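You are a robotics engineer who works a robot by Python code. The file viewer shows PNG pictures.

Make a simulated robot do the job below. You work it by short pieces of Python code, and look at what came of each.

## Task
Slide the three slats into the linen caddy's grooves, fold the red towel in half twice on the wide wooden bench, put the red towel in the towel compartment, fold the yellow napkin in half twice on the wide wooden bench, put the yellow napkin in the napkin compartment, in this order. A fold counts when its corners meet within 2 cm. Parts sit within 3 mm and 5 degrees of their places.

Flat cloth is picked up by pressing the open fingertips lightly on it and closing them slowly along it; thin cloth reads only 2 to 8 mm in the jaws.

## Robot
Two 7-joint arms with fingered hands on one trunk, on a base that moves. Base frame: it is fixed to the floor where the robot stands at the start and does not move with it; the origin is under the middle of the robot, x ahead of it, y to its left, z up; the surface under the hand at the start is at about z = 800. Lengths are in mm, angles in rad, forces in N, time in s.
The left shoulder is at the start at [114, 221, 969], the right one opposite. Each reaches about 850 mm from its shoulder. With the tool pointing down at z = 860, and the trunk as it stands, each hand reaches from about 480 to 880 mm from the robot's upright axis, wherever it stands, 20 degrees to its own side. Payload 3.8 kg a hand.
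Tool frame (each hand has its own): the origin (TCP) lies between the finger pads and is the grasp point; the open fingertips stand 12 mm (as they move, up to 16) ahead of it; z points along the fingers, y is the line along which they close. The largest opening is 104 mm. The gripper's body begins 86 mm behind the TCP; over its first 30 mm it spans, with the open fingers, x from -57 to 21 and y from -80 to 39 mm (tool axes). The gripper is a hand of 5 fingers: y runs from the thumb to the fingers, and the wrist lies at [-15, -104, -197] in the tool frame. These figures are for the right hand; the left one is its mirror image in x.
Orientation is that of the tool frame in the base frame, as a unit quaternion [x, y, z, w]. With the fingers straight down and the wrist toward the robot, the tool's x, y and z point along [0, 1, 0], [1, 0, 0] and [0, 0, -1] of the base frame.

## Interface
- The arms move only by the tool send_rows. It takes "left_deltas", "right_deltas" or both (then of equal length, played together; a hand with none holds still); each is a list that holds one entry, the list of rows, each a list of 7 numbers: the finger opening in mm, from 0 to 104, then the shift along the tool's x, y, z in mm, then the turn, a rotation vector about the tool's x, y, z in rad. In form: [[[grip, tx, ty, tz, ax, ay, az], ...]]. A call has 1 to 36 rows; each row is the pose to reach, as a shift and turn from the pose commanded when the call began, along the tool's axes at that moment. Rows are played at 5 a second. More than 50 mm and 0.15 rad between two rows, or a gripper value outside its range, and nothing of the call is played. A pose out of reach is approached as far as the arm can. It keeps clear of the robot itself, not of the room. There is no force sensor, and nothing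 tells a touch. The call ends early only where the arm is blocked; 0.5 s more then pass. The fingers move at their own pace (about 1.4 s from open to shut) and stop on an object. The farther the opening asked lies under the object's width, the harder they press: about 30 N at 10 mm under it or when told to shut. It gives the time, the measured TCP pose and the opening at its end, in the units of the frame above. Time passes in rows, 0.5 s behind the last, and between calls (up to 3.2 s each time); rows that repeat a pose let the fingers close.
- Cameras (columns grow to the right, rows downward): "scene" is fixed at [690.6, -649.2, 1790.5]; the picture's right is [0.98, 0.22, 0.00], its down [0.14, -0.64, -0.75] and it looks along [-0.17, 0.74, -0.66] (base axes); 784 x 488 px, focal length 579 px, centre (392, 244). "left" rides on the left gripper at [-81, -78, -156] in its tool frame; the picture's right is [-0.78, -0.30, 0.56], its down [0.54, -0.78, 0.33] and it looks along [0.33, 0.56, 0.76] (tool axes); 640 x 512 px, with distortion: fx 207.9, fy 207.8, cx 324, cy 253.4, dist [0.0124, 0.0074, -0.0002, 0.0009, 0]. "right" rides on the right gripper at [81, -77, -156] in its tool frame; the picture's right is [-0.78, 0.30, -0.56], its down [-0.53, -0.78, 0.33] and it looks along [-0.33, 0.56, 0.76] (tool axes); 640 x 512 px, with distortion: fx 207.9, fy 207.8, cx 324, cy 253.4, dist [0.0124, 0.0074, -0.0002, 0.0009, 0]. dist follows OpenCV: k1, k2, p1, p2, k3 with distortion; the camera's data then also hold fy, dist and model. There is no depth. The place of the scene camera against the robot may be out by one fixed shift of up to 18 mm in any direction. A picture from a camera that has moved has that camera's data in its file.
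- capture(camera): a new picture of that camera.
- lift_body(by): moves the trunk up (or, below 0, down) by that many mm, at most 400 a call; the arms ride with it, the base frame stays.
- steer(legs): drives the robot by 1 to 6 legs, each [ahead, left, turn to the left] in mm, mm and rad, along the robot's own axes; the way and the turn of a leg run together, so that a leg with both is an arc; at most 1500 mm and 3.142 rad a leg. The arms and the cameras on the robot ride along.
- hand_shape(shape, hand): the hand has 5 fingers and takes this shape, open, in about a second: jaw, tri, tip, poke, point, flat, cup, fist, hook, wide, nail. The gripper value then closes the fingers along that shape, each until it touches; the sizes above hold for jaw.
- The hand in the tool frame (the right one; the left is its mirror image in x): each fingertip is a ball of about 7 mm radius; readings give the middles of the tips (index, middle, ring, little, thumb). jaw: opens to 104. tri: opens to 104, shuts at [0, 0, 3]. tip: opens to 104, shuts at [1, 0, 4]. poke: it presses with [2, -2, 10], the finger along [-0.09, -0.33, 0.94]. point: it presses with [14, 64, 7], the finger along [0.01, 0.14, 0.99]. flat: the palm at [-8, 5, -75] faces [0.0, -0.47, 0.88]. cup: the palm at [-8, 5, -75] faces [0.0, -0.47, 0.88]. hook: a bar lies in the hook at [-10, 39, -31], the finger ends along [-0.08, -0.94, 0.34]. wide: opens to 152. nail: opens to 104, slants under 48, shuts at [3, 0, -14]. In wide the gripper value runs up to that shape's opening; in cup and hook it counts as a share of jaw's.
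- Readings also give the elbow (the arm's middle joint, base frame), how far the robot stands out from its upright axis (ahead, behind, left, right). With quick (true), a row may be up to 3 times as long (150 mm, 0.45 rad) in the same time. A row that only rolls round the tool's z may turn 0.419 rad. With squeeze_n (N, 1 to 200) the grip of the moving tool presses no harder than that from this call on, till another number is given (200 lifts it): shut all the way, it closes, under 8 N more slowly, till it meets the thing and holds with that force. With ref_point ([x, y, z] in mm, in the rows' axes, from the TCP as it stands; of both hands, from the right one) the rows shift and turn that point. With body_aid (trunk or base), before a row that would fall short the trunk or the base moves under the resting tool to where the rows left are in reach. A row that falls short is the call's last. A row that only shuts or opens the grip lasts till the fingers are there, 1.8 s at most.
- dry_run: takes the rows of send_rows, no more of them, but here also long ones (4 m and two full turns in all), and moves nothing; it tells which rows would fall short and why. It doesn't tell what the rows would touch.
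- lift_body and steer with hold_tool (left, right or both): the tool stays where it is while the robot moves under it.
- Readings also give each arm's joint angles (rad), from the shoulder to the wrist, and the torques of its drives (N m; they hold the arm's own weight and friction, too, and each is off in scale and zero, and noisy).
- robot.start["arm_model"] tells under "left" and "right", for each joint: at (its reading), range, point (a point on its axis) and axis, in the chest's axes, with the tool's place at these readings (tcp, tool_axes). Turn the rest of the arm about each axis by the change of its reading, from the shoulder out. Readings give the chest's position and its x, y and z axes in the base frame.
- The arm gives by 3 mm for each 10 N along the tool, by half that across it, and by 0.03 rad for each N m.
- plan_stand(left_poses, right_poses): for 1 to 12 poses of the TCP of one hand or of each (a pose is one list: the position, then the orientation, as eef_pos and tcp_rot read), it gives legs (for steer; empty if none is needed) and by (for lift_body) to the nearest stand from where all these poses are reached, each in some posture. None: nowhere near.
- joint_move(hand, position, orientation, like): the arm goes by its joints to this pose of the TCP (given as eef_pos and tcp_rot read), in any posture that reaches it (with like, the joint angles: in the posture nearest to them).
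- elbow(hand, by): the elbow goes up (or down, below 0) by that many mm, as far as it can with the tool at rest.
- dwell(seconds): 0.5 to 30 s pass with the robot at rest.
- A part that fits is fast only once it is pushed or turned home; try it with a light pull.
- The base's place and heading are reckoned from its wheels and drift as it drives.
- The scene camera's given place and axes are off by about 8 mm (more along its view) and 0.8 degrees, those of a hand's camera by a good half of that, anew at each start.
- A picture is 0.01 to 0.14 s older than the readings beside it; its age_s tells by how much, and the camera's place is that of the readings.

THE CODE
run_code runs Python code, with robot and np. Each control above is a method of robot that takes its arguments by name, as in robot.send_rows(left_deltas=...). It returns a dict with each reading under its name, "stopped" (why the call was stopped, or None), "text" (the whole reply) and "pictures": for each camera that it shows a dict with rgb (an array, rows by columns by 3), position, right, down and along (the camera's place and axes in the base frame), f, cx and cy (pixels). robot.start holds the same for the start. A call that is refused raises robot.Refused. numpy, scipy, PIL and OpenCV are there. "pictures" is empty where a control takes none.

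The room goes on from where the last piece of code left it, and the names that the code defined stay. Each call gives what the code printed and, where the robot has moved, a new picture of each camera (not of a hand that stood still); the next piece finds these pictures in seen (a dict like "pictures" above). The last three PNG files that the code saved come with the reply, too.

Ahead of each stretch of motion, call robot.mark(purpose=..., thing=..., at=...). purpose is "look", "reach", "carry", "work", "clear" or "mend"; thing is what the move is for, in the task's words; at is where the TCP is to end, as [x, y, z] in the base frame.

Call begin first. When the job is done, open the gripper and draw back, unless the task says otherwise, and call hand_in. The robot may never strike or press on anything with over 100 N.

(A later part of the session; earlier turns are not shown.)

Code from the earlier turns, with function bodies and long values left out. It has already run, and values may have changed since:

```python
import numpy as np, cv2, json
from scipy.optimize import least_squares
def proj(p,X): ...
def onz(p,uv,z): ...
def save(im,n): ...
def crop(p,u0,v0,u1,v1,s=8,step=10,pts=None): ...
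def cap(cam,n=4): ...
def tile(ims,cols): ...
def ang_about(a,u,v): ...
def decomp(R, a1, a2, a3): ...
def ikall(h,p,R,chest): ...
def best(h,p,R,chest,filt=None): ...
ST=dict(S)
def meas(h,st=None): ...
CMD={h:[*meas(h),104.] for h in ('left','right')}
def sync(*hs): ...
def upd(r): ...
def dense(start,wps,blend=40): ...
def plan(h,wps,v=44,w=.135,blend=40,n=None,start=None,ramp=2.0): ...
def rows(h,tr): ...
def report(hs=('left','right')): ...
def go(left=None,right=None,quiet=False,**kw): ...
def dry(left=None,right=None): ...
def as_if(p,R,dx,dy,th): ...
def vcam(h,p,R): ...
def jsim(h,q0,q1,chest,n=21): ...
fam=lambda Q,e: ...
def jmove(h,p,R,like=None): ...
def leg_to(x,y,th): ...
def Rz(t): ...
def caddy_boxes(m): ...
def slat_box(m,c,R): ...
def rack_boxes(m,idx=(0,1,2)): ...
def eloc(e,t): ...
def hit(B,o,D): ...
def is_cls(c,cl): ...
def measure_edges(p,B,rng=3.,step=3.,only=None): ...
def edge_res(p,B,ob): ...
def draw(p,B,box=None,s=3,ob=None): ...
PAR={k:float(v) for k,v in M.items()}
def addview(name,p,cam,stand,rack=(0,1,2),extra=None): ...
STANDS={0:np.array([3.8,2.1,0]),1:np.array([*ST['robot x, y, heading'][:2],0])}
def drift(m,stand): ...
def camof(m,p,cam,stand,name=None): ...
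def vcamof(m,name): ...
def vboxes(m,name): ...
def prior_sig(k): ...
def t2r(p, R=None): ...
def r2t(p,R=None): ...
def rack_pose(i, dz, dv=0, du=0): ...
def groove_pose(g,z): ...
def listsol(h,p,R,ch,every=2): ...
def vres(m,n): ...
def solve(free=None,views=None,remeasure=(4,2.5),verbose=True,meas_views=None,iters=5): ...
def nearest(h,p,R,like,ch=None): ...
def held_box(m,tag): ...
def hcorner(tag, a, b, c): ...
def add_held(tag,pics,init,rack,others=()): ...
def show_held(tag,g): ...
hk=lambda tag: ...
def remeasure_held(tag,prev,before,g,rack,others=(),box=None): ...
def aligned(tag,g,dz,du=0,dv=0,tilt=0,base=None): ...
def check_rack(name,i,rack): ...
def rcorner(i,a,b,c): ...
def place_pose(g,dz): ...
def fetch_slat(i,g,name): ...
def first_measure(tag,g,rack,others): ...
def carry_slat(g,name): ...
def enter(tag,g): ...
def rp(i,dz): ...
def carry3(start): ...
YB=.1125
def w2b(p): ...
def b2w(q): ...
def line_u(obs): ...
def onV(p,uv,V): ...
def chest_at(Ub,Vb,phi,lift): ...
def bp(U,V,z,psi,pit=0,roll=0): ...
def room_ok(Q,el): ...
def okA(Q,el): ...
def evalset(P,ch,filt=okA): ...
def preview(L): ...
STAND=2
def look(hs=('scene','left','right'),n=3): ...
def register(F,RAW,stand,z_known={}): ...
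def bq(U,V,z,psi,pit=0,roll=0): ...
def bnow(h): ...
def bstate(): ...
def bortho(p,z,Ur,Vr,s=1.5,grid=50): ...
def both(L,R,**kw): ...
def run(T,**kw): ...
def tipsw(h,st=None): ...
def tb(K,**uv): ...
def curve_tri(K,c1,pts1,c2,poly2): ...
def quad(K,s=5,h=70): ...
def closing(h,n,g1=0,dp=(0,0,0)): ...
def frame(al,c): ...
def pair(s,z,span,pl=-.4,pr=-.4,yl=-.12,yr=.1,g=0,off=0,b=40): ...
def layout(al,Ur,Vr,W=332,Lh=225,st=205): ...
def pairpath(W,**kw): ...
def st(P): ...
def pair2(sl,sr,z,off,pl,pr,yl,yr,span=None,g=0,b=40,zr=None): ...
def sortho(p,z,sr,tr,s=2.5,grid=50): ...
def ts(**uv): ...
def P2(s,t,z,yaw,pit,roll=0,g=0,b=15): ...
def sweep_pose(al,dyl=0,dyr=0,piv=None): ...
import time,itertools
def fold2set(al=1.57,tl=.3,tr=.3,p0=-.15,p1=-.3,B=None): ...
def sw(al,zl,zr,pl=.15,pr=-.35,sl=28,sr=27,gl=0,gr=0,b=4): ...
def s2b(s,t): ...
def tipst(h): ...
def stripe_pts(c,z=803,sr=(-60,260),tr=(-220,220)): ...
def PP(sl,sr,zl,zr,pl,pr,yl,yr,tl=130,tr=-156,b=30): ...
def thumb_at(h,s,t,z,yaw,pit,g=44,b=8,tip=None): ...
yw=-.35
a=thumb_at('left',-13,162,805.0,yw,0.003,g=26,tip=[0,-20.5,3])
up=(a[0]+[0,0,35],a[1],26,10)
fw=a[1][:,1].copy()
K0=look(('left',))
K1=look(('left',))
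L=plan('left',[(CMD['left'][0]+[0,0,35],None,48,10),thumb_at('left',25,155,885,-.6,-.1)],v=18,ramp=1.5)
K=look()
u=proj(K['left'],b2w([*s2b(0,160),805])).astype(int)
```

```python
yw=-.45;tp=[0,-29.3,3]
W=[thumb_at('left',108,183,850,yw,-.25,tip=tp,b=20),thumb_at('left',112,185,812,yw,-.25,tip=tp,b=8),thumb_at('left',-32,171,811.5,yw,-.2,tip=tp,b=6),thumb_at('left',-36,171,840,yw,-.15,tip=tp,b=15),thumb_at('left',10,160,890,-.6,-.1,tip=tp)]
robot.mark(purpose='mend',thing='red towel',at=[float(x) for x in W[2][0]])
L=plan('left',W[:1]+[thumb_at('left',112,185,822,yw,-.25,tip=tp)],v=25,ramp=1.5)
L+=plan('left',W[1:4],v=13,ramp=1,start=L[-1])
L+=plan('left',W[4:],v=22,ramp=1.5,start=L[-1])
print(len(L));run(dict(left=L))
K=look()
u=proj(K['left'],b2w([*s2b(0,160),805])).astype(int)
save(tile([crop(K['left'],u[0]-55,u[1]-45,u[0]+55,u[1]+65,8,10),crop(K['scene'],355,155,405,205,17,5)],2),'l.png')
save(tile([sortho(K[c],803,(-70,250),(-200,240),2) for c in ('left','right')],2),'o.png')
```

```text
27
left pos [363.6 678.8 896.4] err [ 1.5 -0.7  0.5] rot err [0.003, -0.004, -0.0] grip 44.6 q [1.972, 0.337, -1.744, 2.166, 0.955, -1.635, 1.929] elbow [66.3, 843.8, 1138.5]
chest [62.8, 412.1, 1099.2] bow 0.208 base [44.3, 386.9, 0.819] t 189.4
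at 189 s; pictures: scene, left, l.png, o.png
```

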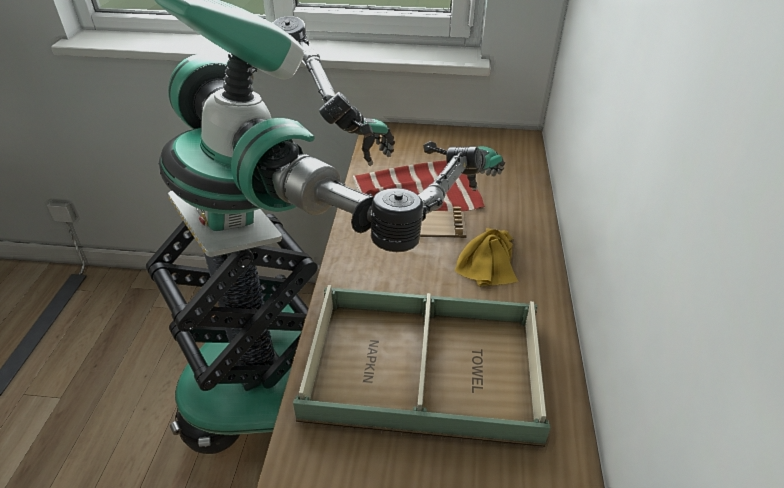

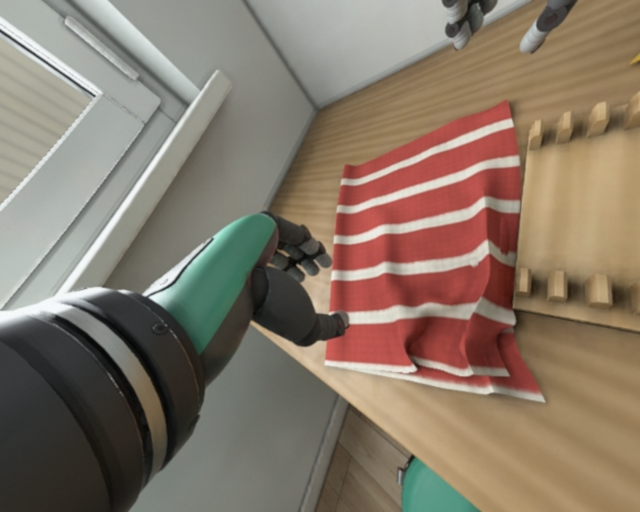

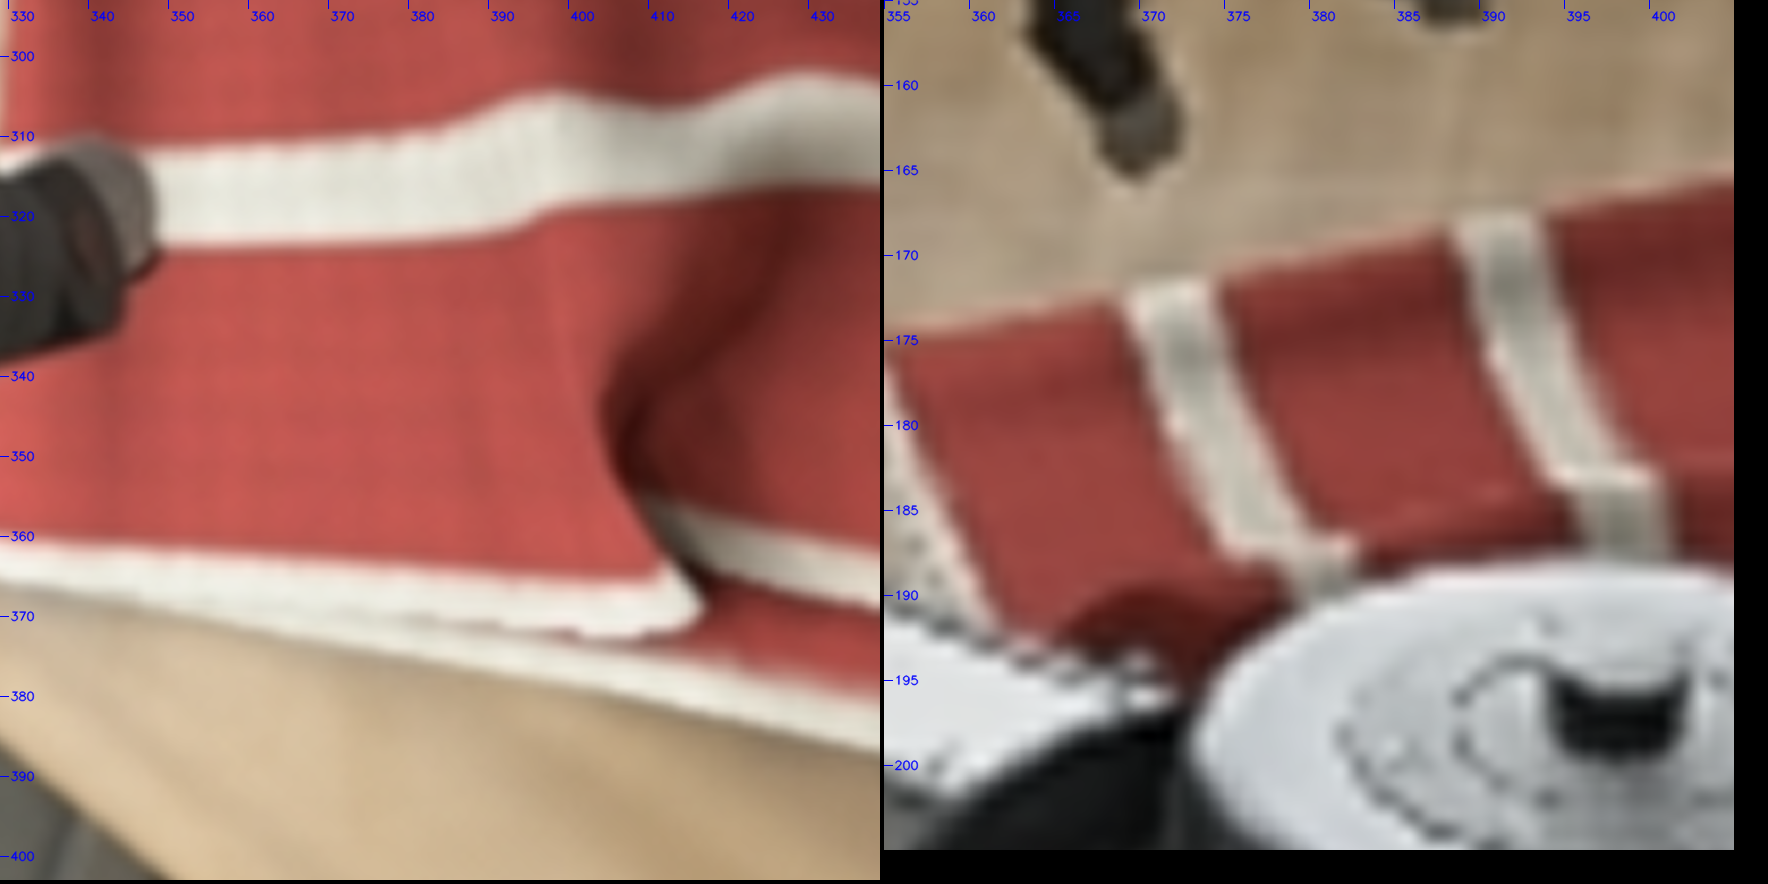

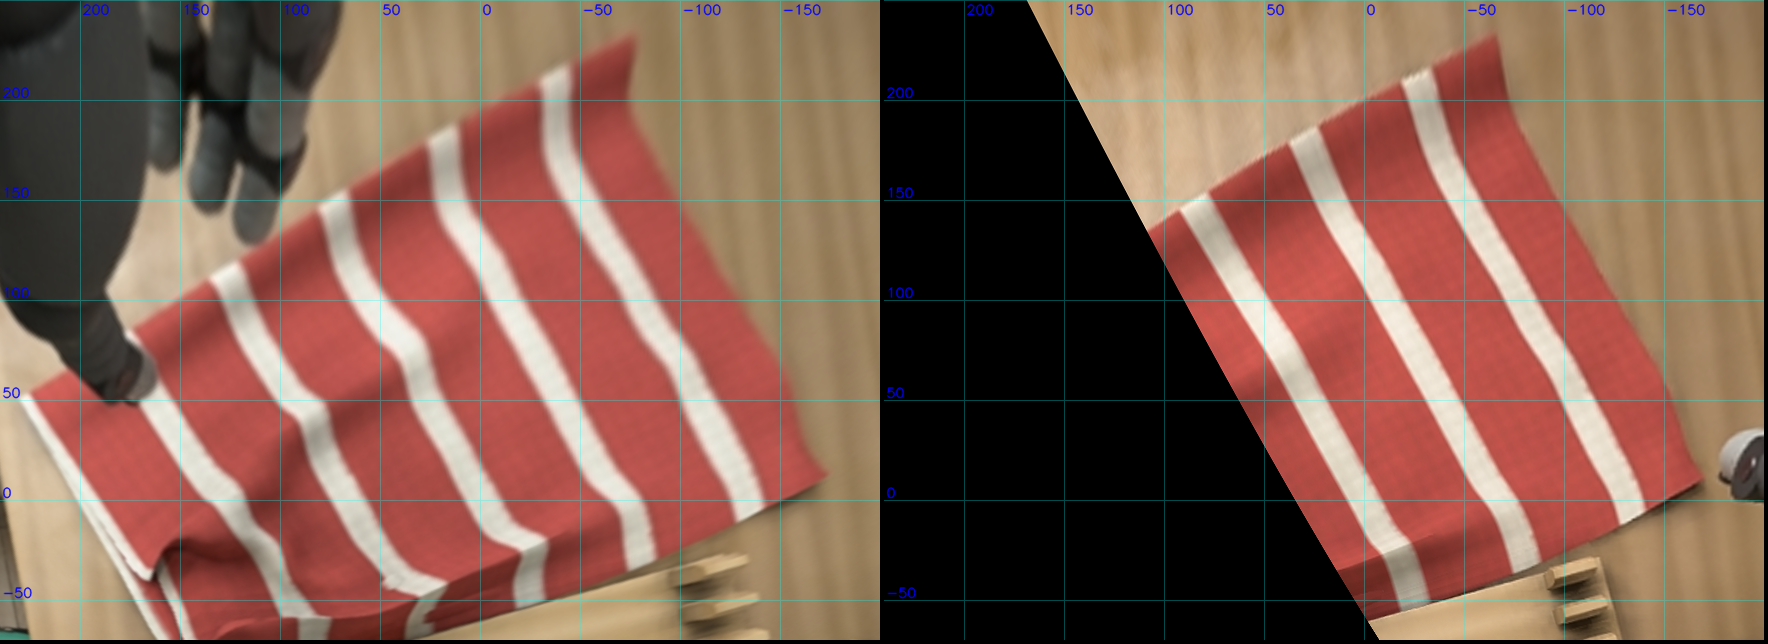

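```python
K=look(n=5)
save(tile([crop(K['right'],170,170,310,370,5,10),crop(K['left'],330,80,560,220,4,20)],2),'r.png')
save(bortho(K['scene'],802,(0,520),(380,860),2,50),'s.png')
```

```text
at 189 s; pictures: r.png, s.png
```

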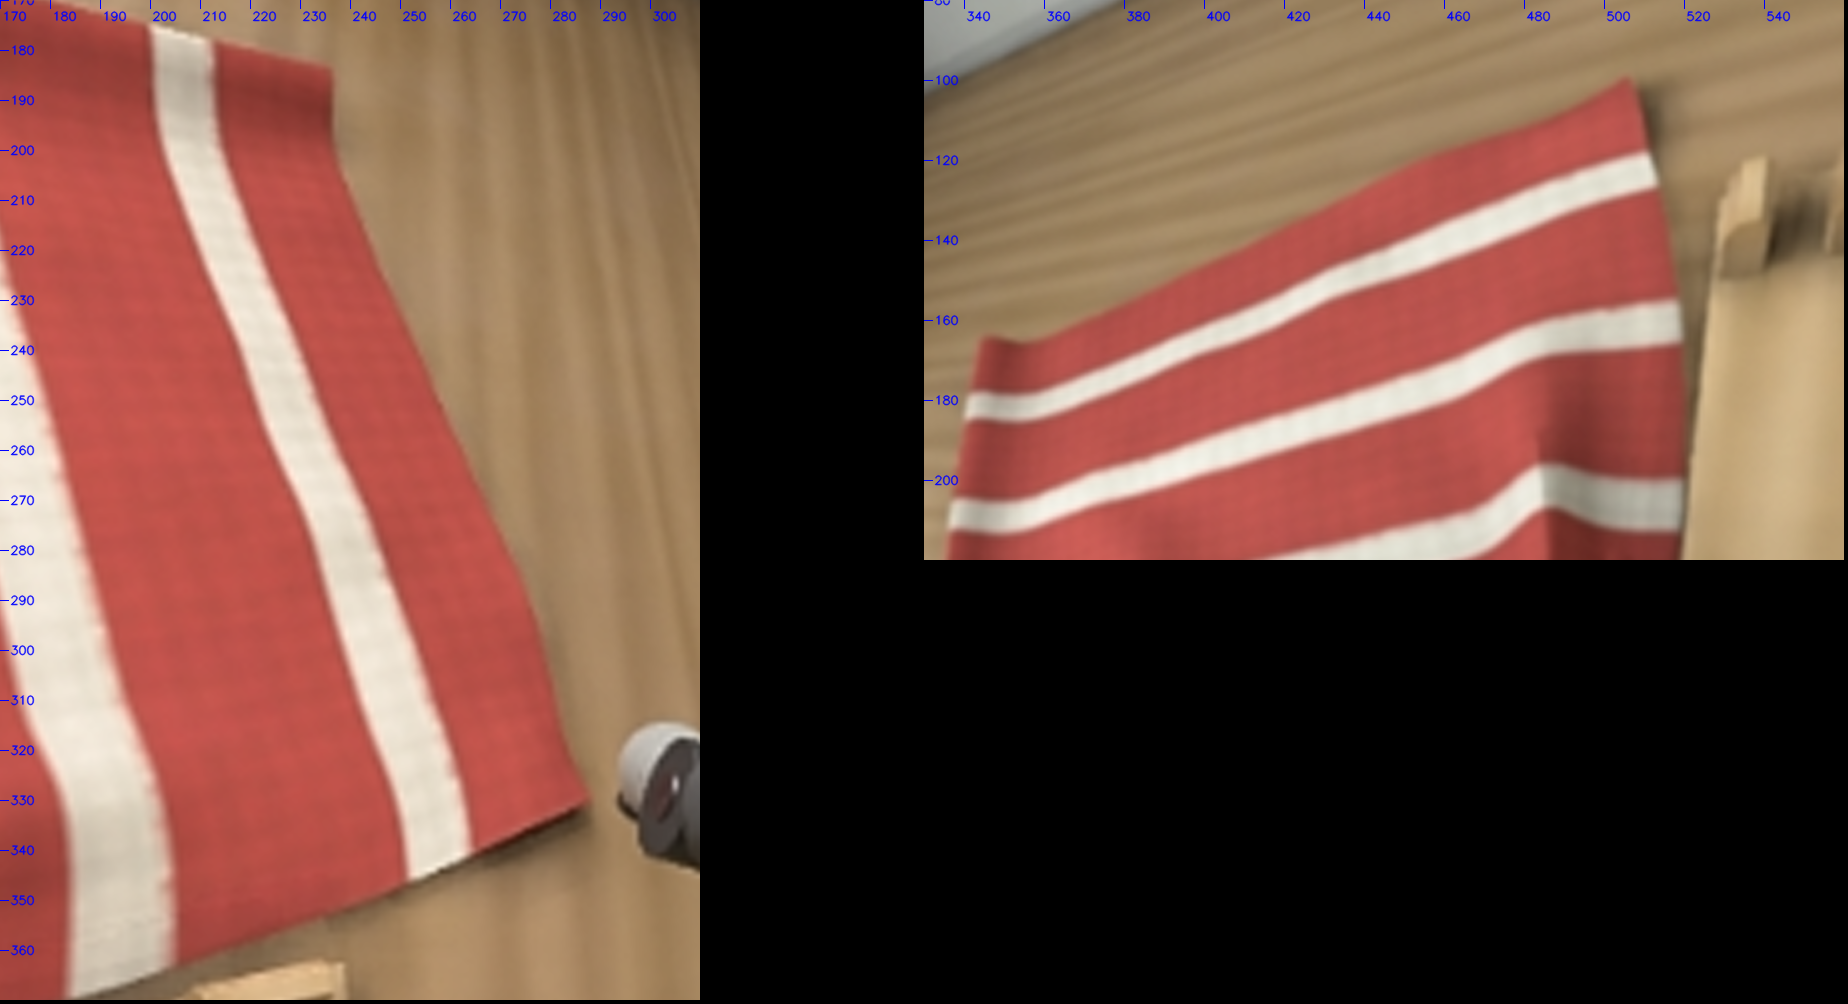

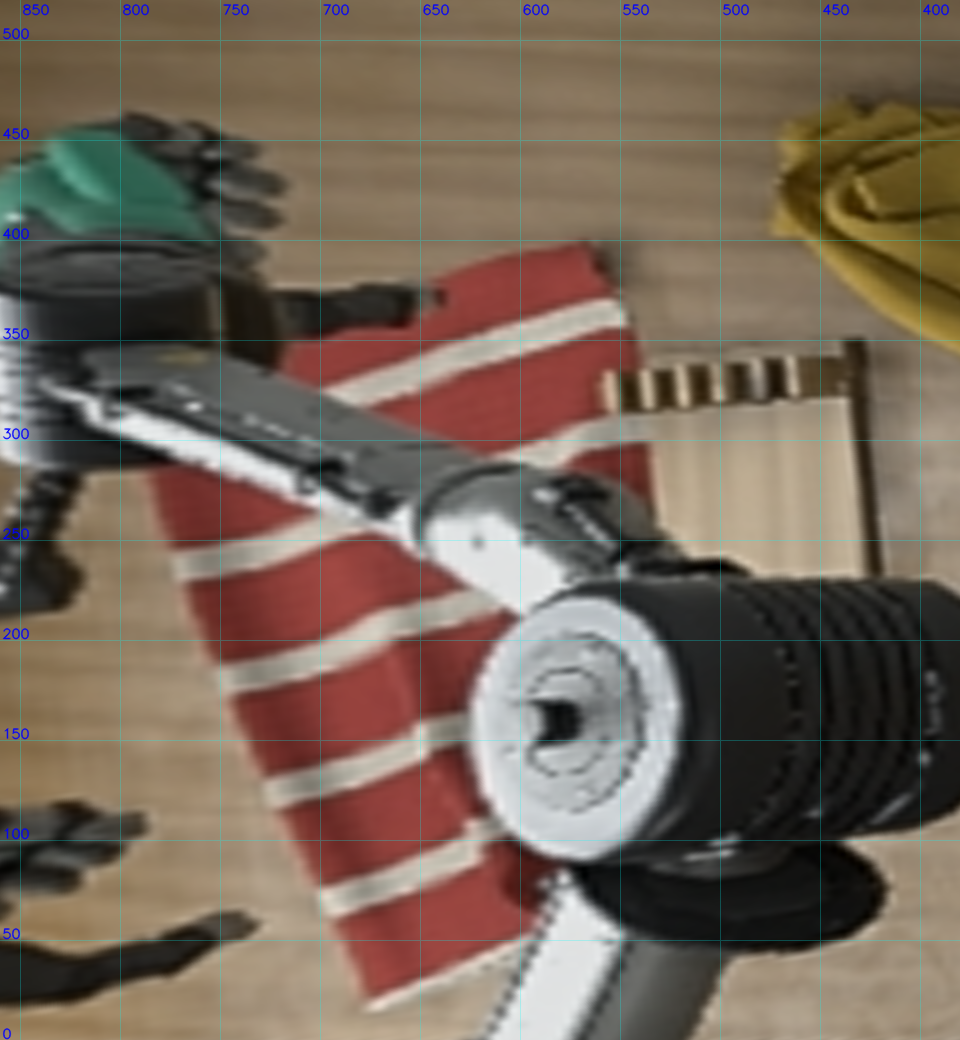

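```python
Bt=tb(K,left=(506.5,99),right=(288,329.5));Sp=tb(K,left=(345,164),right=(236.5,183.5));E1=tb(K,left=(358,165.5),right=(237.5,203));print(Bt,Sp,E1)
print([w2b(onz(K['right'],u,803)).round(1).tolist() for u in [(237.5,203),(250,233),(264,263),(276,291),(283,320)]])
def fset(psi0=.36,psi1=.22,A=(100,585),Bm=None,lift=None):
    d=np.array([np.cos(psi0),np.sin(psi0)]);n=np.array([-d[1],d[0]]);B=np.array([398,558.])
    P=[('left',bp(*(B-d*32+n*198),812,psi0-.42,0)),('right',bp(*(B-d*32+n*16),812,psi0+.05,0))]
    d=np.array([np.cos(psi1),np.sin(psi1)]);n=np.array([-d[1],d[0]]);A=np.array(A,float)
    for s,z,pit in ((20,1125,-.4),(190,930,-.4),(45,822,-.25)):
        P+=[('left',bp(*(A+d*s+n*198),z,psi1-.35,pit)),('right',bp(*(A+d*s+n*16),z,psi1+.05,pit))]
    return P
res=[]
for psi1,A in ((.22,(130,590)),(.1,(130,600)),(.22,(170,600)),(.36,(170,600)),(.1,(180,610)),(.22,(210,610))):
    P=fset(.36,psi1,A)
    for U,V,phi,lift in itertools.product((-260,-290,-320,-350),(385,420,460,500,540),(.1,.25,.4,.55),(100,150)):
        e=evalset(P,chest_at(U,V,phi,lift))
        if len(e)==8 and e.min()>0.05: res.append((float(round(e.min(),2)),psi1,A,U,V,phi,lift,e.round(2).tolist()))
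print(len(res))
for r_ in sorted(res,reverse=True)[:25]:print(r_)
```

```text
(array([399.8, 560.5, 808.7]), [[0.2, 0.0], [0.1, -0.2]]) (array([334.5, 776.7, 818.6]), [[-0.1, -0.1], [-0.1, 0.1]]) (array([344.7, 761.5, 798.3]), [[0.7, 0.5], [0.5, -0.9]])
[[342.2, 753.3, 803.0], [360.1, 699.7, 803.0], [378.5, 652.3, 803.0], [392.5, 611.8, 803.0], [398.1, 573.7, 803.0]]
279
(0.58, 0.22, (170, 600), -290, 385, 0.4, 150, [0.6, 0.73, 0.6, 0.58, 0.72, 0.62, 0.85, 0.66])
(0.57, 0.22, (210, 610), -260, 385, 0.4, 150, [0.81, 0.85, 0.66, 0.59, 0.62, 0.57, 0.91, 0.65])
(0.54, 0.22, (210, 610), -260, 420, 0.4, 150, [0.86, 0.96, 0.54, 0.59, 0.74, 0.7, 0.83, 0.66])
(0.53, 0.36, (170, 600), -320, 385, 0.4, 100, [0.66, 0.81, 0.53, 0.58, 0.97, 0.65, 0.6, 0.72])
(0.53, 0.22, (210, 610), -290, 420, 0.4, 150, [0.67, 0.85, 0.57, 0.64, 0.53, 0.67, 0.95, 0.73])
(0.53, 0.22, (210, 610), -290, 385, 0.4, 100, [0.86, 0.9, 0.75, 0.53, 0.64, 0.61, 0.83, 0.67])
(0.52, 0.22, (170, 600), -290, 420, 0.4, 150, [0.67, 0.85, 0.52, 0.55, 0.83, 0.75, 0.77, 0.64])
(0.51, 0.22, (170, 600), -260, 385, 0.4, 150, [0.81, 0.85, 0.51, 0.54, 0.89, 0.64, 0.74, 0.62])
(0.51, 0.22, (170, 600), -320, 385, 0.4, 100, [0.66, 0.81, 0.69, 0.51, 0.74, 0.66, 0.77, 0.65])
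(0.51, 0.1, (180, 610), -260, 420, 0.4, 150, [0.86, 0.96, 0.52, 0.51, 0.72, 0.71, 0.86, 0.55])
(0.51, 0.1, (180, 610), -260, 385, 0.4, 150, [0.81, 0.85, 0.71, 0.51, 0.6, 0.6, 0.95, 0.55])
(0.5, 0.1, (180, 610), -290, 420, 0.4, 150, [0.67, 0.85, 0.6, 0.55, 0.5, 0.71, 0.98, 0.6])
(0.49, 0.22, (170, 600), -260, 385, 0.55, 150, [0.56, 0.98, 0.63, 0.49, 0.67, 0.73, 0.88, 0.56])
(0.48, 0.22, (210, 610), -320, 420, 0.4, 100, [0.71, 0.92, 0.48, 0.57, 0.55, 0.71, 0.88, 0.71])
(0.48, 0.1, (130, 600), -290, 385, 0.4, 150, [0.6, 0.73, 0.62, 0.48, 0.76, 0.64, 0.85, 0.54])
(0.47, 0.22, (210, 610), -260, 420, 0.55, 150, [0.63, 0.94, 0.71, 0.48, 0.47, 0.81, 0.98, 0.62])
(0.47, 0.1, (180, 610), -320, 420, 0.4, 100, [0.71, 0.92, 0.51, 0.47, 0.52, 0.74, 0.91, 0.59])
(0.46, 0.1, (180, 610), -290, 420, 0.25, 150, [0.89, 0.63, 0.51, 0.54, 0.76, 0.46, 0.84, 0.55])
(0.45, 0.22, (210, 610), -320, 500, 0.4, 150, [0.51, 0.91, 0.45, 0.5, 0.53, 0.91, 0.78, 0.75])
(0.44, 0.36, (170, 600), -260, 385, 0.55, 150, [0.56, 0.98, 0.46, 0.44, 0.91, 0.83, 0.71, 0.64])
(0.44, 0.36, (170, 600), -290, 385, 0.4, 150, [0.6, 0.73, 0.44, 0.62, 0.95, 0.61, 0.68, 0.73])
(0.44, 0.22, (210, 610), -290, 460, 0.4, 150, [0.72, 0.97, 0.44, 0.54, 0.66, 0.81, 0.87, 0.73])
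(0.44, 0.22, (210, 610), -290, 420, 0.55, 100, [0.63, 0.88, 0.8, 0.44, 0.49, 0.79, 0.91, 0.59])
(0.44, 0.1, (180, 610), -290, 385, 0.4, 100, [0.86, 0.9, 0.8, 0.44, 0.62, 0.65, 0.87, 0.58])
(0.44, 0.1, (180, 610), -320, 500, 0.4, 150, [0.51, 0.91, 0.44, 0.46, 0.51, 0.85, 0.78, 0.64])
at 189 s; pictures: none, as the robot has not moved
```

```python
for f in (0,.5,1):
    ch=chest_at(-252-38*f,385,.72-.32*f,100)
    print([(round(best(h,*r2t(*meas(h)),ch,okA)[0],2)) for h in ('left','right')])
b=t2r(b2w([-290,388,0]));Lg=leg_to(b[0],b[1],YB+.4+ (ST['robot x, y, heading'][2]-YB-.72-.0) *0);print(Lg,ST['robot x, y, heading'],[PAR['b2_%d'%i] for i in range(3)]);preview(Lg)
```

```text
[np.float64(0.38), np.float64(0.64)]
[np.float64(0.33), np.float64(0.86)]
[np.float64(0.27), np.float64(0.98)]
[-32.31363240457097, 32.57339090606921, -0.3064999999999999] [44.3, 386.9, 0.819] [2.7969863724433828, -1.116930285261978, 0.016843567022616388]
[-248.  379.    0.] L [102. 634. 896.] [-175.  831. 1138.] R [379. 558. 895.] [ 196.  107. 1100.]
[-259.  381.    0.] L [109. 608. 896.] [-152.  825. 1138.] R [379. 511. 895.] [ 163.   75. 1100.]
[-271.  383.    0.] L [114. 581. 896.] [-129.  818. 1138.] R [376. 464. 895.] [ 127.   46. 1100.]
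[-282.  386.    0.] L [117. 554. 896.] [-108.  809. 1138.] R [369. 417. 895.] [  89.   20. 1100.]
[-292.  390.    0.] L [118. 527. 896.] [ -86.  799. 1138.] R [359. 372. 895.] [  49.   -4. 1100.]
at 189 s; pictures: none, as the robot has not moved
```

```python
Lg=leg_to(b[0],b[1],YB+.4-PAR['b2_2'])
robot.mark(purpose='reach',thing='red towel',at=[float(x) for x in bq(362,562,812,0)[0]])
r=upd(robot.steer(legs=[Lg],hold_tool='both'));print(r['stopped']);sync();report()
old=[PAR['b2_%d'%i] for i in range(3)]
Rd_old,t_old=drift(PAR,2)
RAW={c:cap(c,4) for c in ('scene','left','right')}
save(crop(RAW['scene'],330,110,560,300,5,20),'s.png');save(crop(RAW['left'],280,0,640,512,2,20),'l.png');save(crop(RAW['right'],0,120,360,512,3,20),'r.png')
```

```text
None
left pos [360.4 683.5 896.7] err [0. 0. 0.] rot err [0.0, 0.0, 0.0] grip 44.6 q [2.014, 0.611, -1.81, 2.258, 0.983, -1.71, 2.037] elbow [100.7, 868.9, 1144.6]
right pos [642.7 643.3 895.6] err [0. 0. 0.] rot err [0.0, 0.0, 0.0] grip 43.6 q [1.833, 0.73, -1.759, 1.407, 1.77, -0.483, -0.162] elbow [457.5, 197.7, 1098.8]
chest [22.9, 411.6, 1098.7] bow 0.208 base [-1.3, 396.4, 0.5] t 192.7
at 193 s; pictures: scene, right, left, s.png, l.png, r.png
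```

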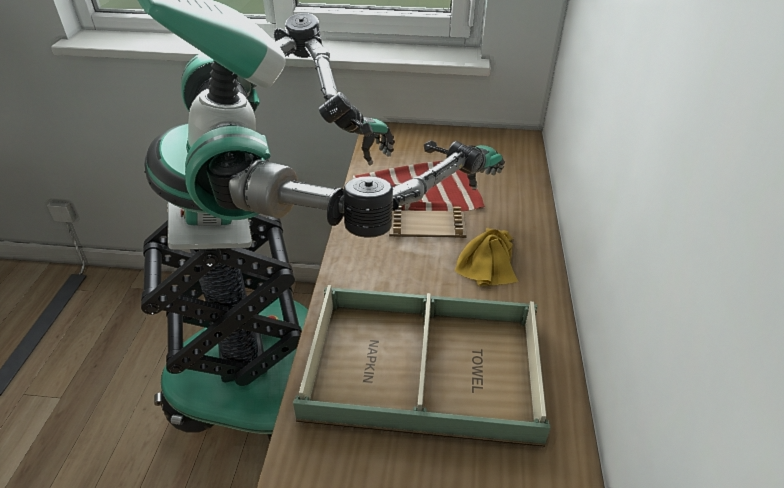

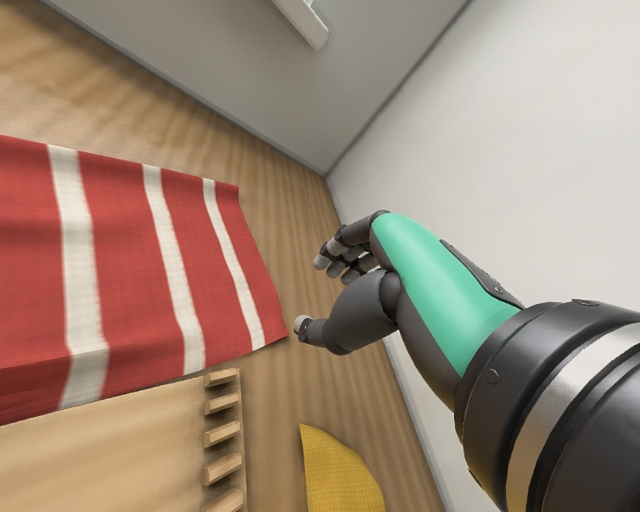

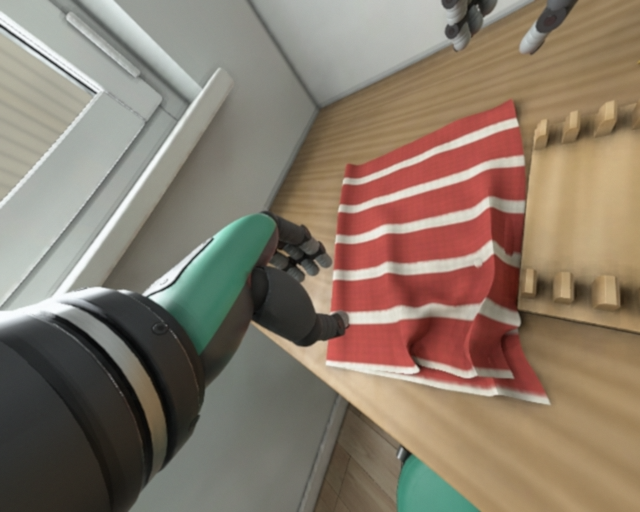

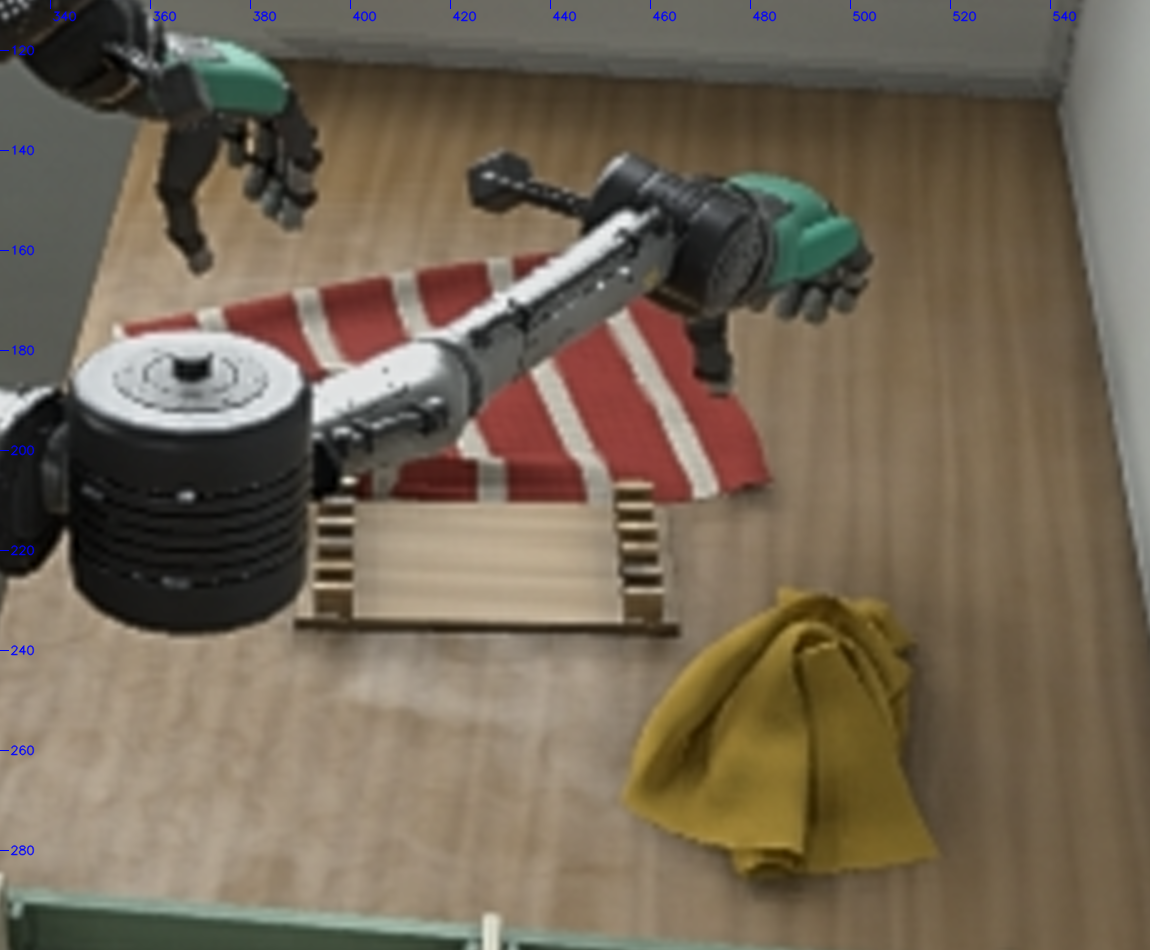

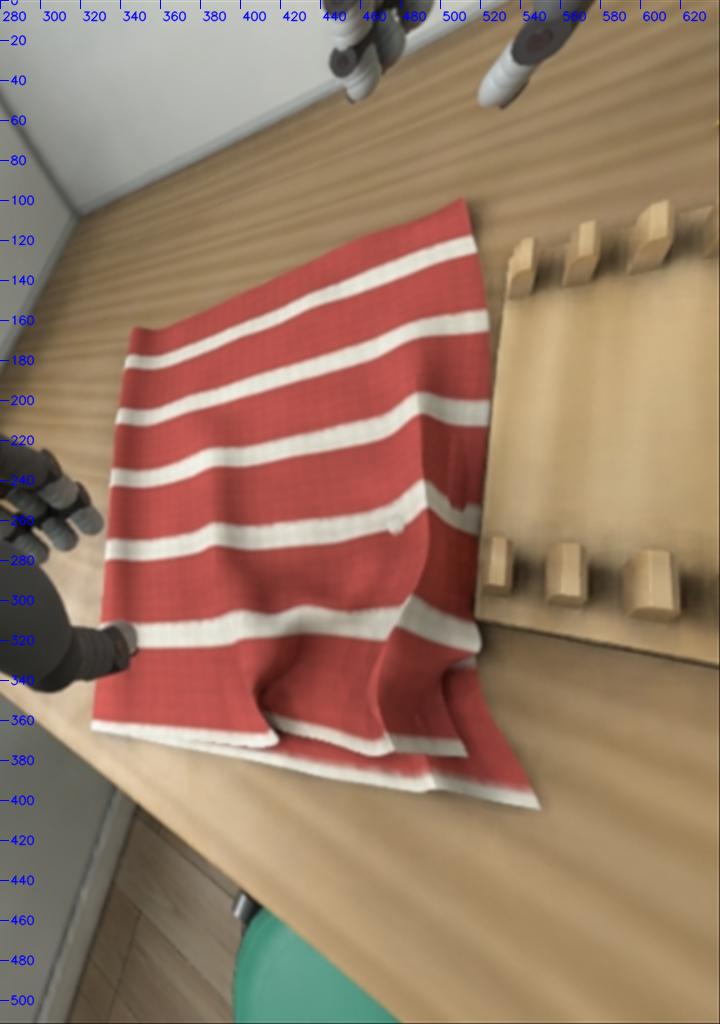

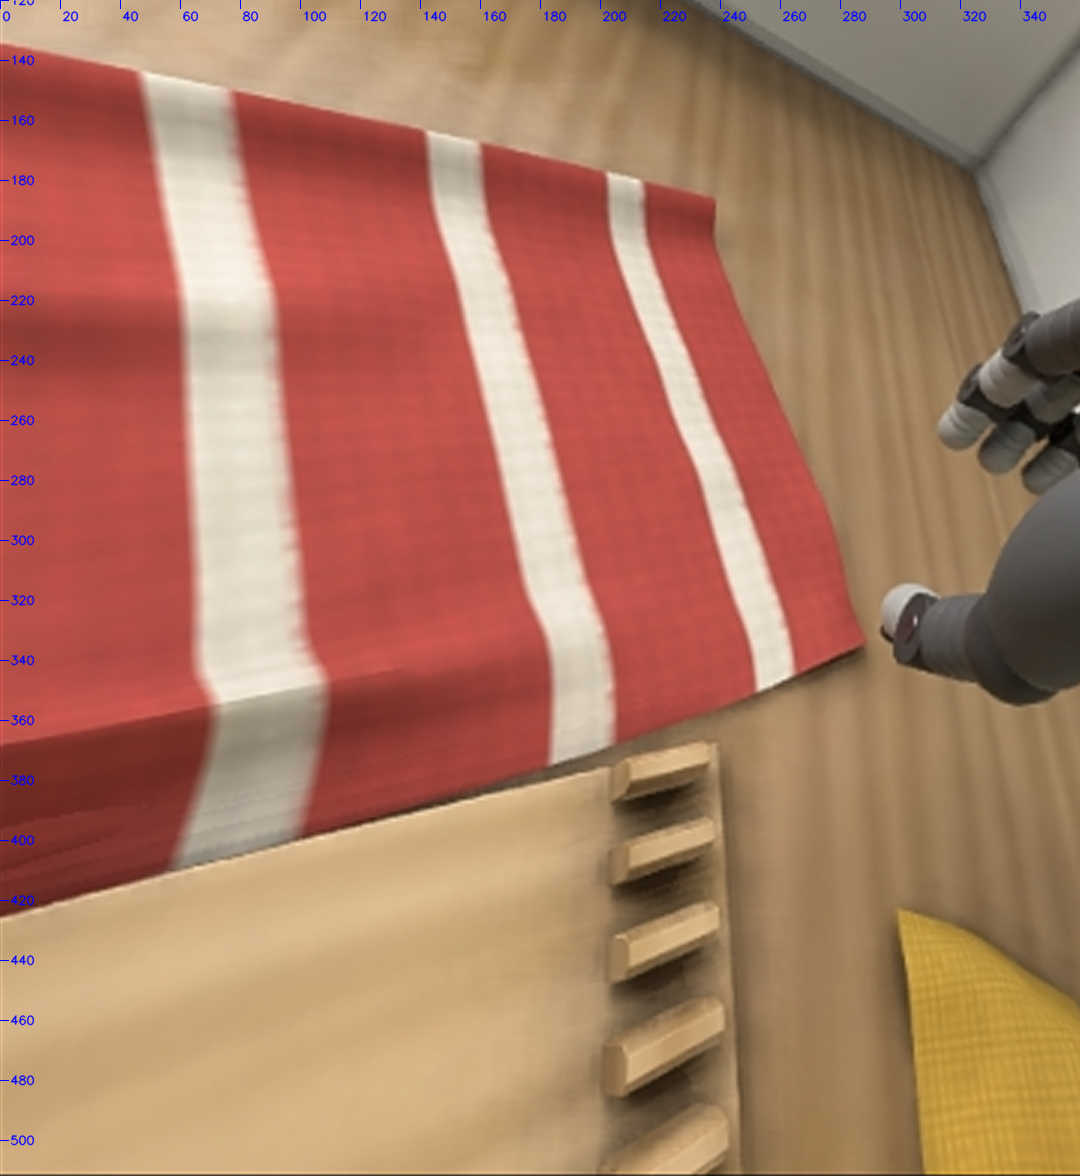

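```python
def newstand(n):
    global STAND
    Rd,t=drift(PAR,STAND);b=np.array([*ST['robot x, y, heading'][:2],0.]);d=Rd@b+t-b
    STANDS[n]=b;PAR['b%d_0'%n],PAR['b%d_1'%n],PAR['b%d_2'%n]=float(d[0]),float(d[1]),PAR['b%d_2'%STAND];STAND=n
def reg_known(RAW,obs):
    ks=['b%d_%d'%(STAND,i) for i in range(3)];b0=np.array([PAR[k] for k in ks])
    def f(x):
        m=dict(PAR);m.update(zip(ks,x));r=[(x-b0)/[15,15,.03]]
        for X,c,uv in obs: r.append((proj(camof(m,RAW[c],c,STAND),np.array(X,float))-uv)/.7)
        return np.concatenate(r)
    s=least_squares(f,b0,x_scale=[1,1,.002]);PAR.update(zip(ks,map(float,s.x)));print('drift',b0.round(4),s.x.round(4),'res',(s.fun[3:]*.7).round(1))
Ab_old=onz(K['left'],(545.5,402),801)
newstand(3)
reg_known(RAW,[(b2w(Bt[0]),'left',(511.5,99)),(b2w(Bt[0]),'right',(288,334.5)),(b2w(Sp[0]),'left',(347,163)),(b2w(Sp[0]),'right',(238.5,186)),(Ab_old,'left',(550,404.5))])
K={c:camof(PAR,RAW[c],c,STAND) for c in RAW}
print(tb(K,left=(511.5,99),right=(288,334.5),scene=(484.5,206)))
print([w2b(onz(K['right'],u,802.5)).round(1).tolist() for u in [(238.5,203),(252,237),(264,264),(276,291),(282,318)]])
print('s5',[w2b(onz(K['right'],u,802.5)).round(1).tolist() for u in [(210,205),(235,268),(257,346)]])
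print('s4',[w2b(onz(K['right'],u,802.5)).round(1).tolist() for u in [(156,195),(175,270),(194,370)]])
save(bortho(K['right'],802.5,(200,450),(500,820),3,50),'o.png')
```

```text
drift [ 2.64 -1.89  0.02] [ 4.72 -2.31  0.01] res [-0.3 -0.6  1.5 -0.3 -0.5  0.1  0.5 -0.  -0.3  1. ]
(array([399.5, 560.4, 807.4]), [[-0.4, 0.6], [0.7, 0.2], [-0.1, -0.0]])
[[340.4, 758.3, 802.5], [360.3, 697.9, 802.5], [376.3, 655.8, 802.5], [390.9, 617.3, 802.5], [395.9, 581.8, 802.5]]
s5 [[303.1, 733.3, 802.5], [338.1, 641.1, 802.5], [363.1, 551.1, 802.5]]
s4 [[248.8, 719.8, 802.5], [280.7, 626.4, 802.5], [308.3, 535.2, 802.5]]
at 193 s; pictures: o.png
```

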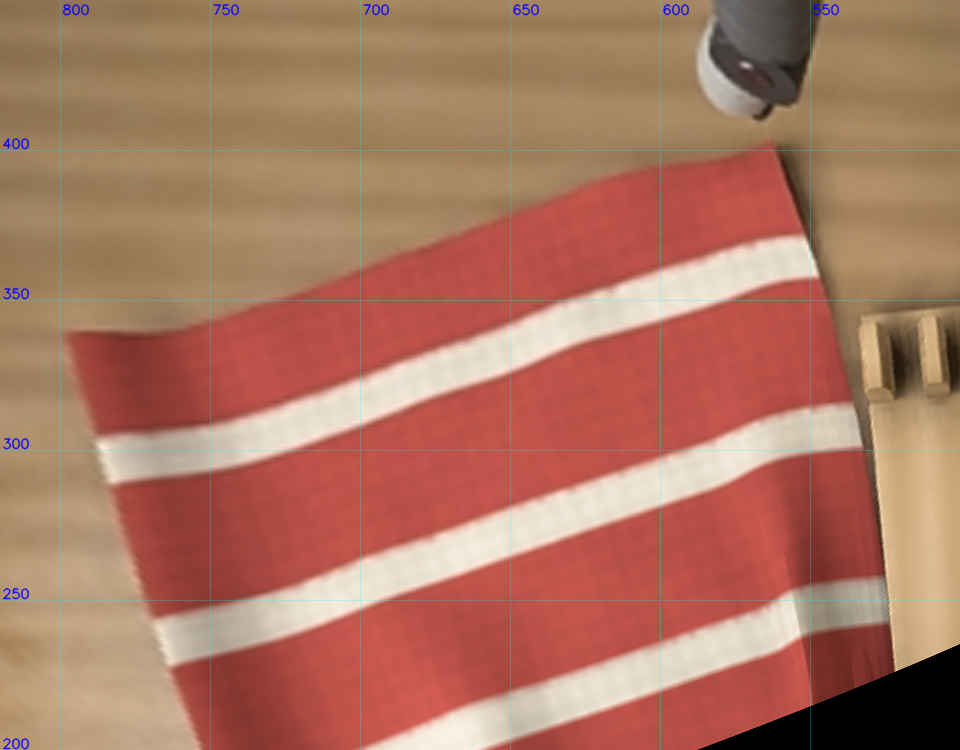

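```python
AL=.31;c0,n0,t0_=frame(AL,(399.5,560.4))
print(st([334.5,776.7,818]),st([[340.4,758.3,802],[360.3,697.9,802],[376.3,655.8,802],[390.9,617.3,802],[395.9,581.8,802]]).tolist())
TIPS={'left':np.array([[-6.5,28.5,4],[11,28.5,4],[28,29,0],[43,31,-12],[0,-28.5,3]]),'right':np.array([[6.5,28.5,4],[-11,28.5,4],[-28,29,0],[-43,31,-12],[0,-28.5,3]])}
GL=P2(-34,200,809,-.42,-.015,g=42);GR=P2(-32,24,809,.05,-.015,g=42)
for h,G in (('left',GL),('right',GR)):
    p,R=r2t(*G[:2]);print(h,st(w2b(p+TIPS[h]@R.T)).tolist())
L=plan('left',[P2(-90,195,905,-.25,-.05,g=42,b=40),P2(-34,200,860,-.42,-.015,g=42),P2(-34,200,832,-.42,-.015,g=42)],v=36,w=.12)
R_=plan('right',[P2(-32,24,870,.08,-.03,g=42),P2(-32,24,832,.05,-.015,g=42)],n=len(L))
print(len(L));run(dict(left=L,right=R_))
K=look()
ims=[]
for h in ('left','right'):
    drop=tipsw(h).copy();drop[:,2]=802.5;print(h,st(w2b(tipsw(h))).tolist());ims.append(crop(K[h],240,210,400,360,5,10,pts=proj(K[h],np.r_[tipsw(h),drop])))
save(tile(ims,2),'t.png')
save(tile([sortho(K[c],802.5,(-150,60),(-60,280),2.5) for c in ('left','right')],2),'o.png')
```

```text
[  4.1 225.8 818. ] [[4.1, 206.5, 802.0], [4.6, 142.9, 802.0], [7.0, 97.9, 802.0], [9.2, 56.8, 802.0], [3.1, 21.5, 802.0]]
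left [[-10.6, 182.4, 805.4], [-3.4, 198.4, 805.4], [3.9, 213.7, 809.4], [11.7, 226.7, 821.5], [-60.0, 211.6, 805.6]]
right [[-3.8, 31.9, 805.4], [-2.9, 14.4, 805.4], [-1.6, -2.5, 809.4], [0.9, -17.4, 821.5], [-60.4, 22.6, 805.6]]
11
left pos [553.6 801.  830.7] err [-1.3 -2.2 -1.3] rot err [0.0, -0.002, 0.007] grip 42.9 q [1.792, 0.534, -1.787, 1.272, 1.438, -0.735, 0.33] elbow [127.0, 858.0, 1087.4]
right pos [628.1 641.7 829.3] err [ 1.3 -0.9 -2.7] rot err [-0.0, -0.002, -0.002] grip 42.4 q [1.957, 0.449, -2.016, 1.408, 1.131, -0.923, 1.26] elbow [453.2, 276.2, 1125.6]
chest [23.2, 411.5, 1098.3] bow 0.208 base [-1.3, 396.4, 0.5] t 195.2
left [[-12.9, 181.6, 827.3], [-5.3, 196.0, 827.4], [0.9, 212.2, 830.9], [9.1, 225.9, 843.5], [-63.8, 210.1, 827.2]]
right [[-4.2, 29.6, 825.7], [-1.6, 13.3, 825.6], [-0.9, -3.4, 829.4], [1.9, -19.5, 841.5], [-61.1, 21.0, 825.3]]
at 195 s; pictures: scene, right, left, t.png, o.png
```

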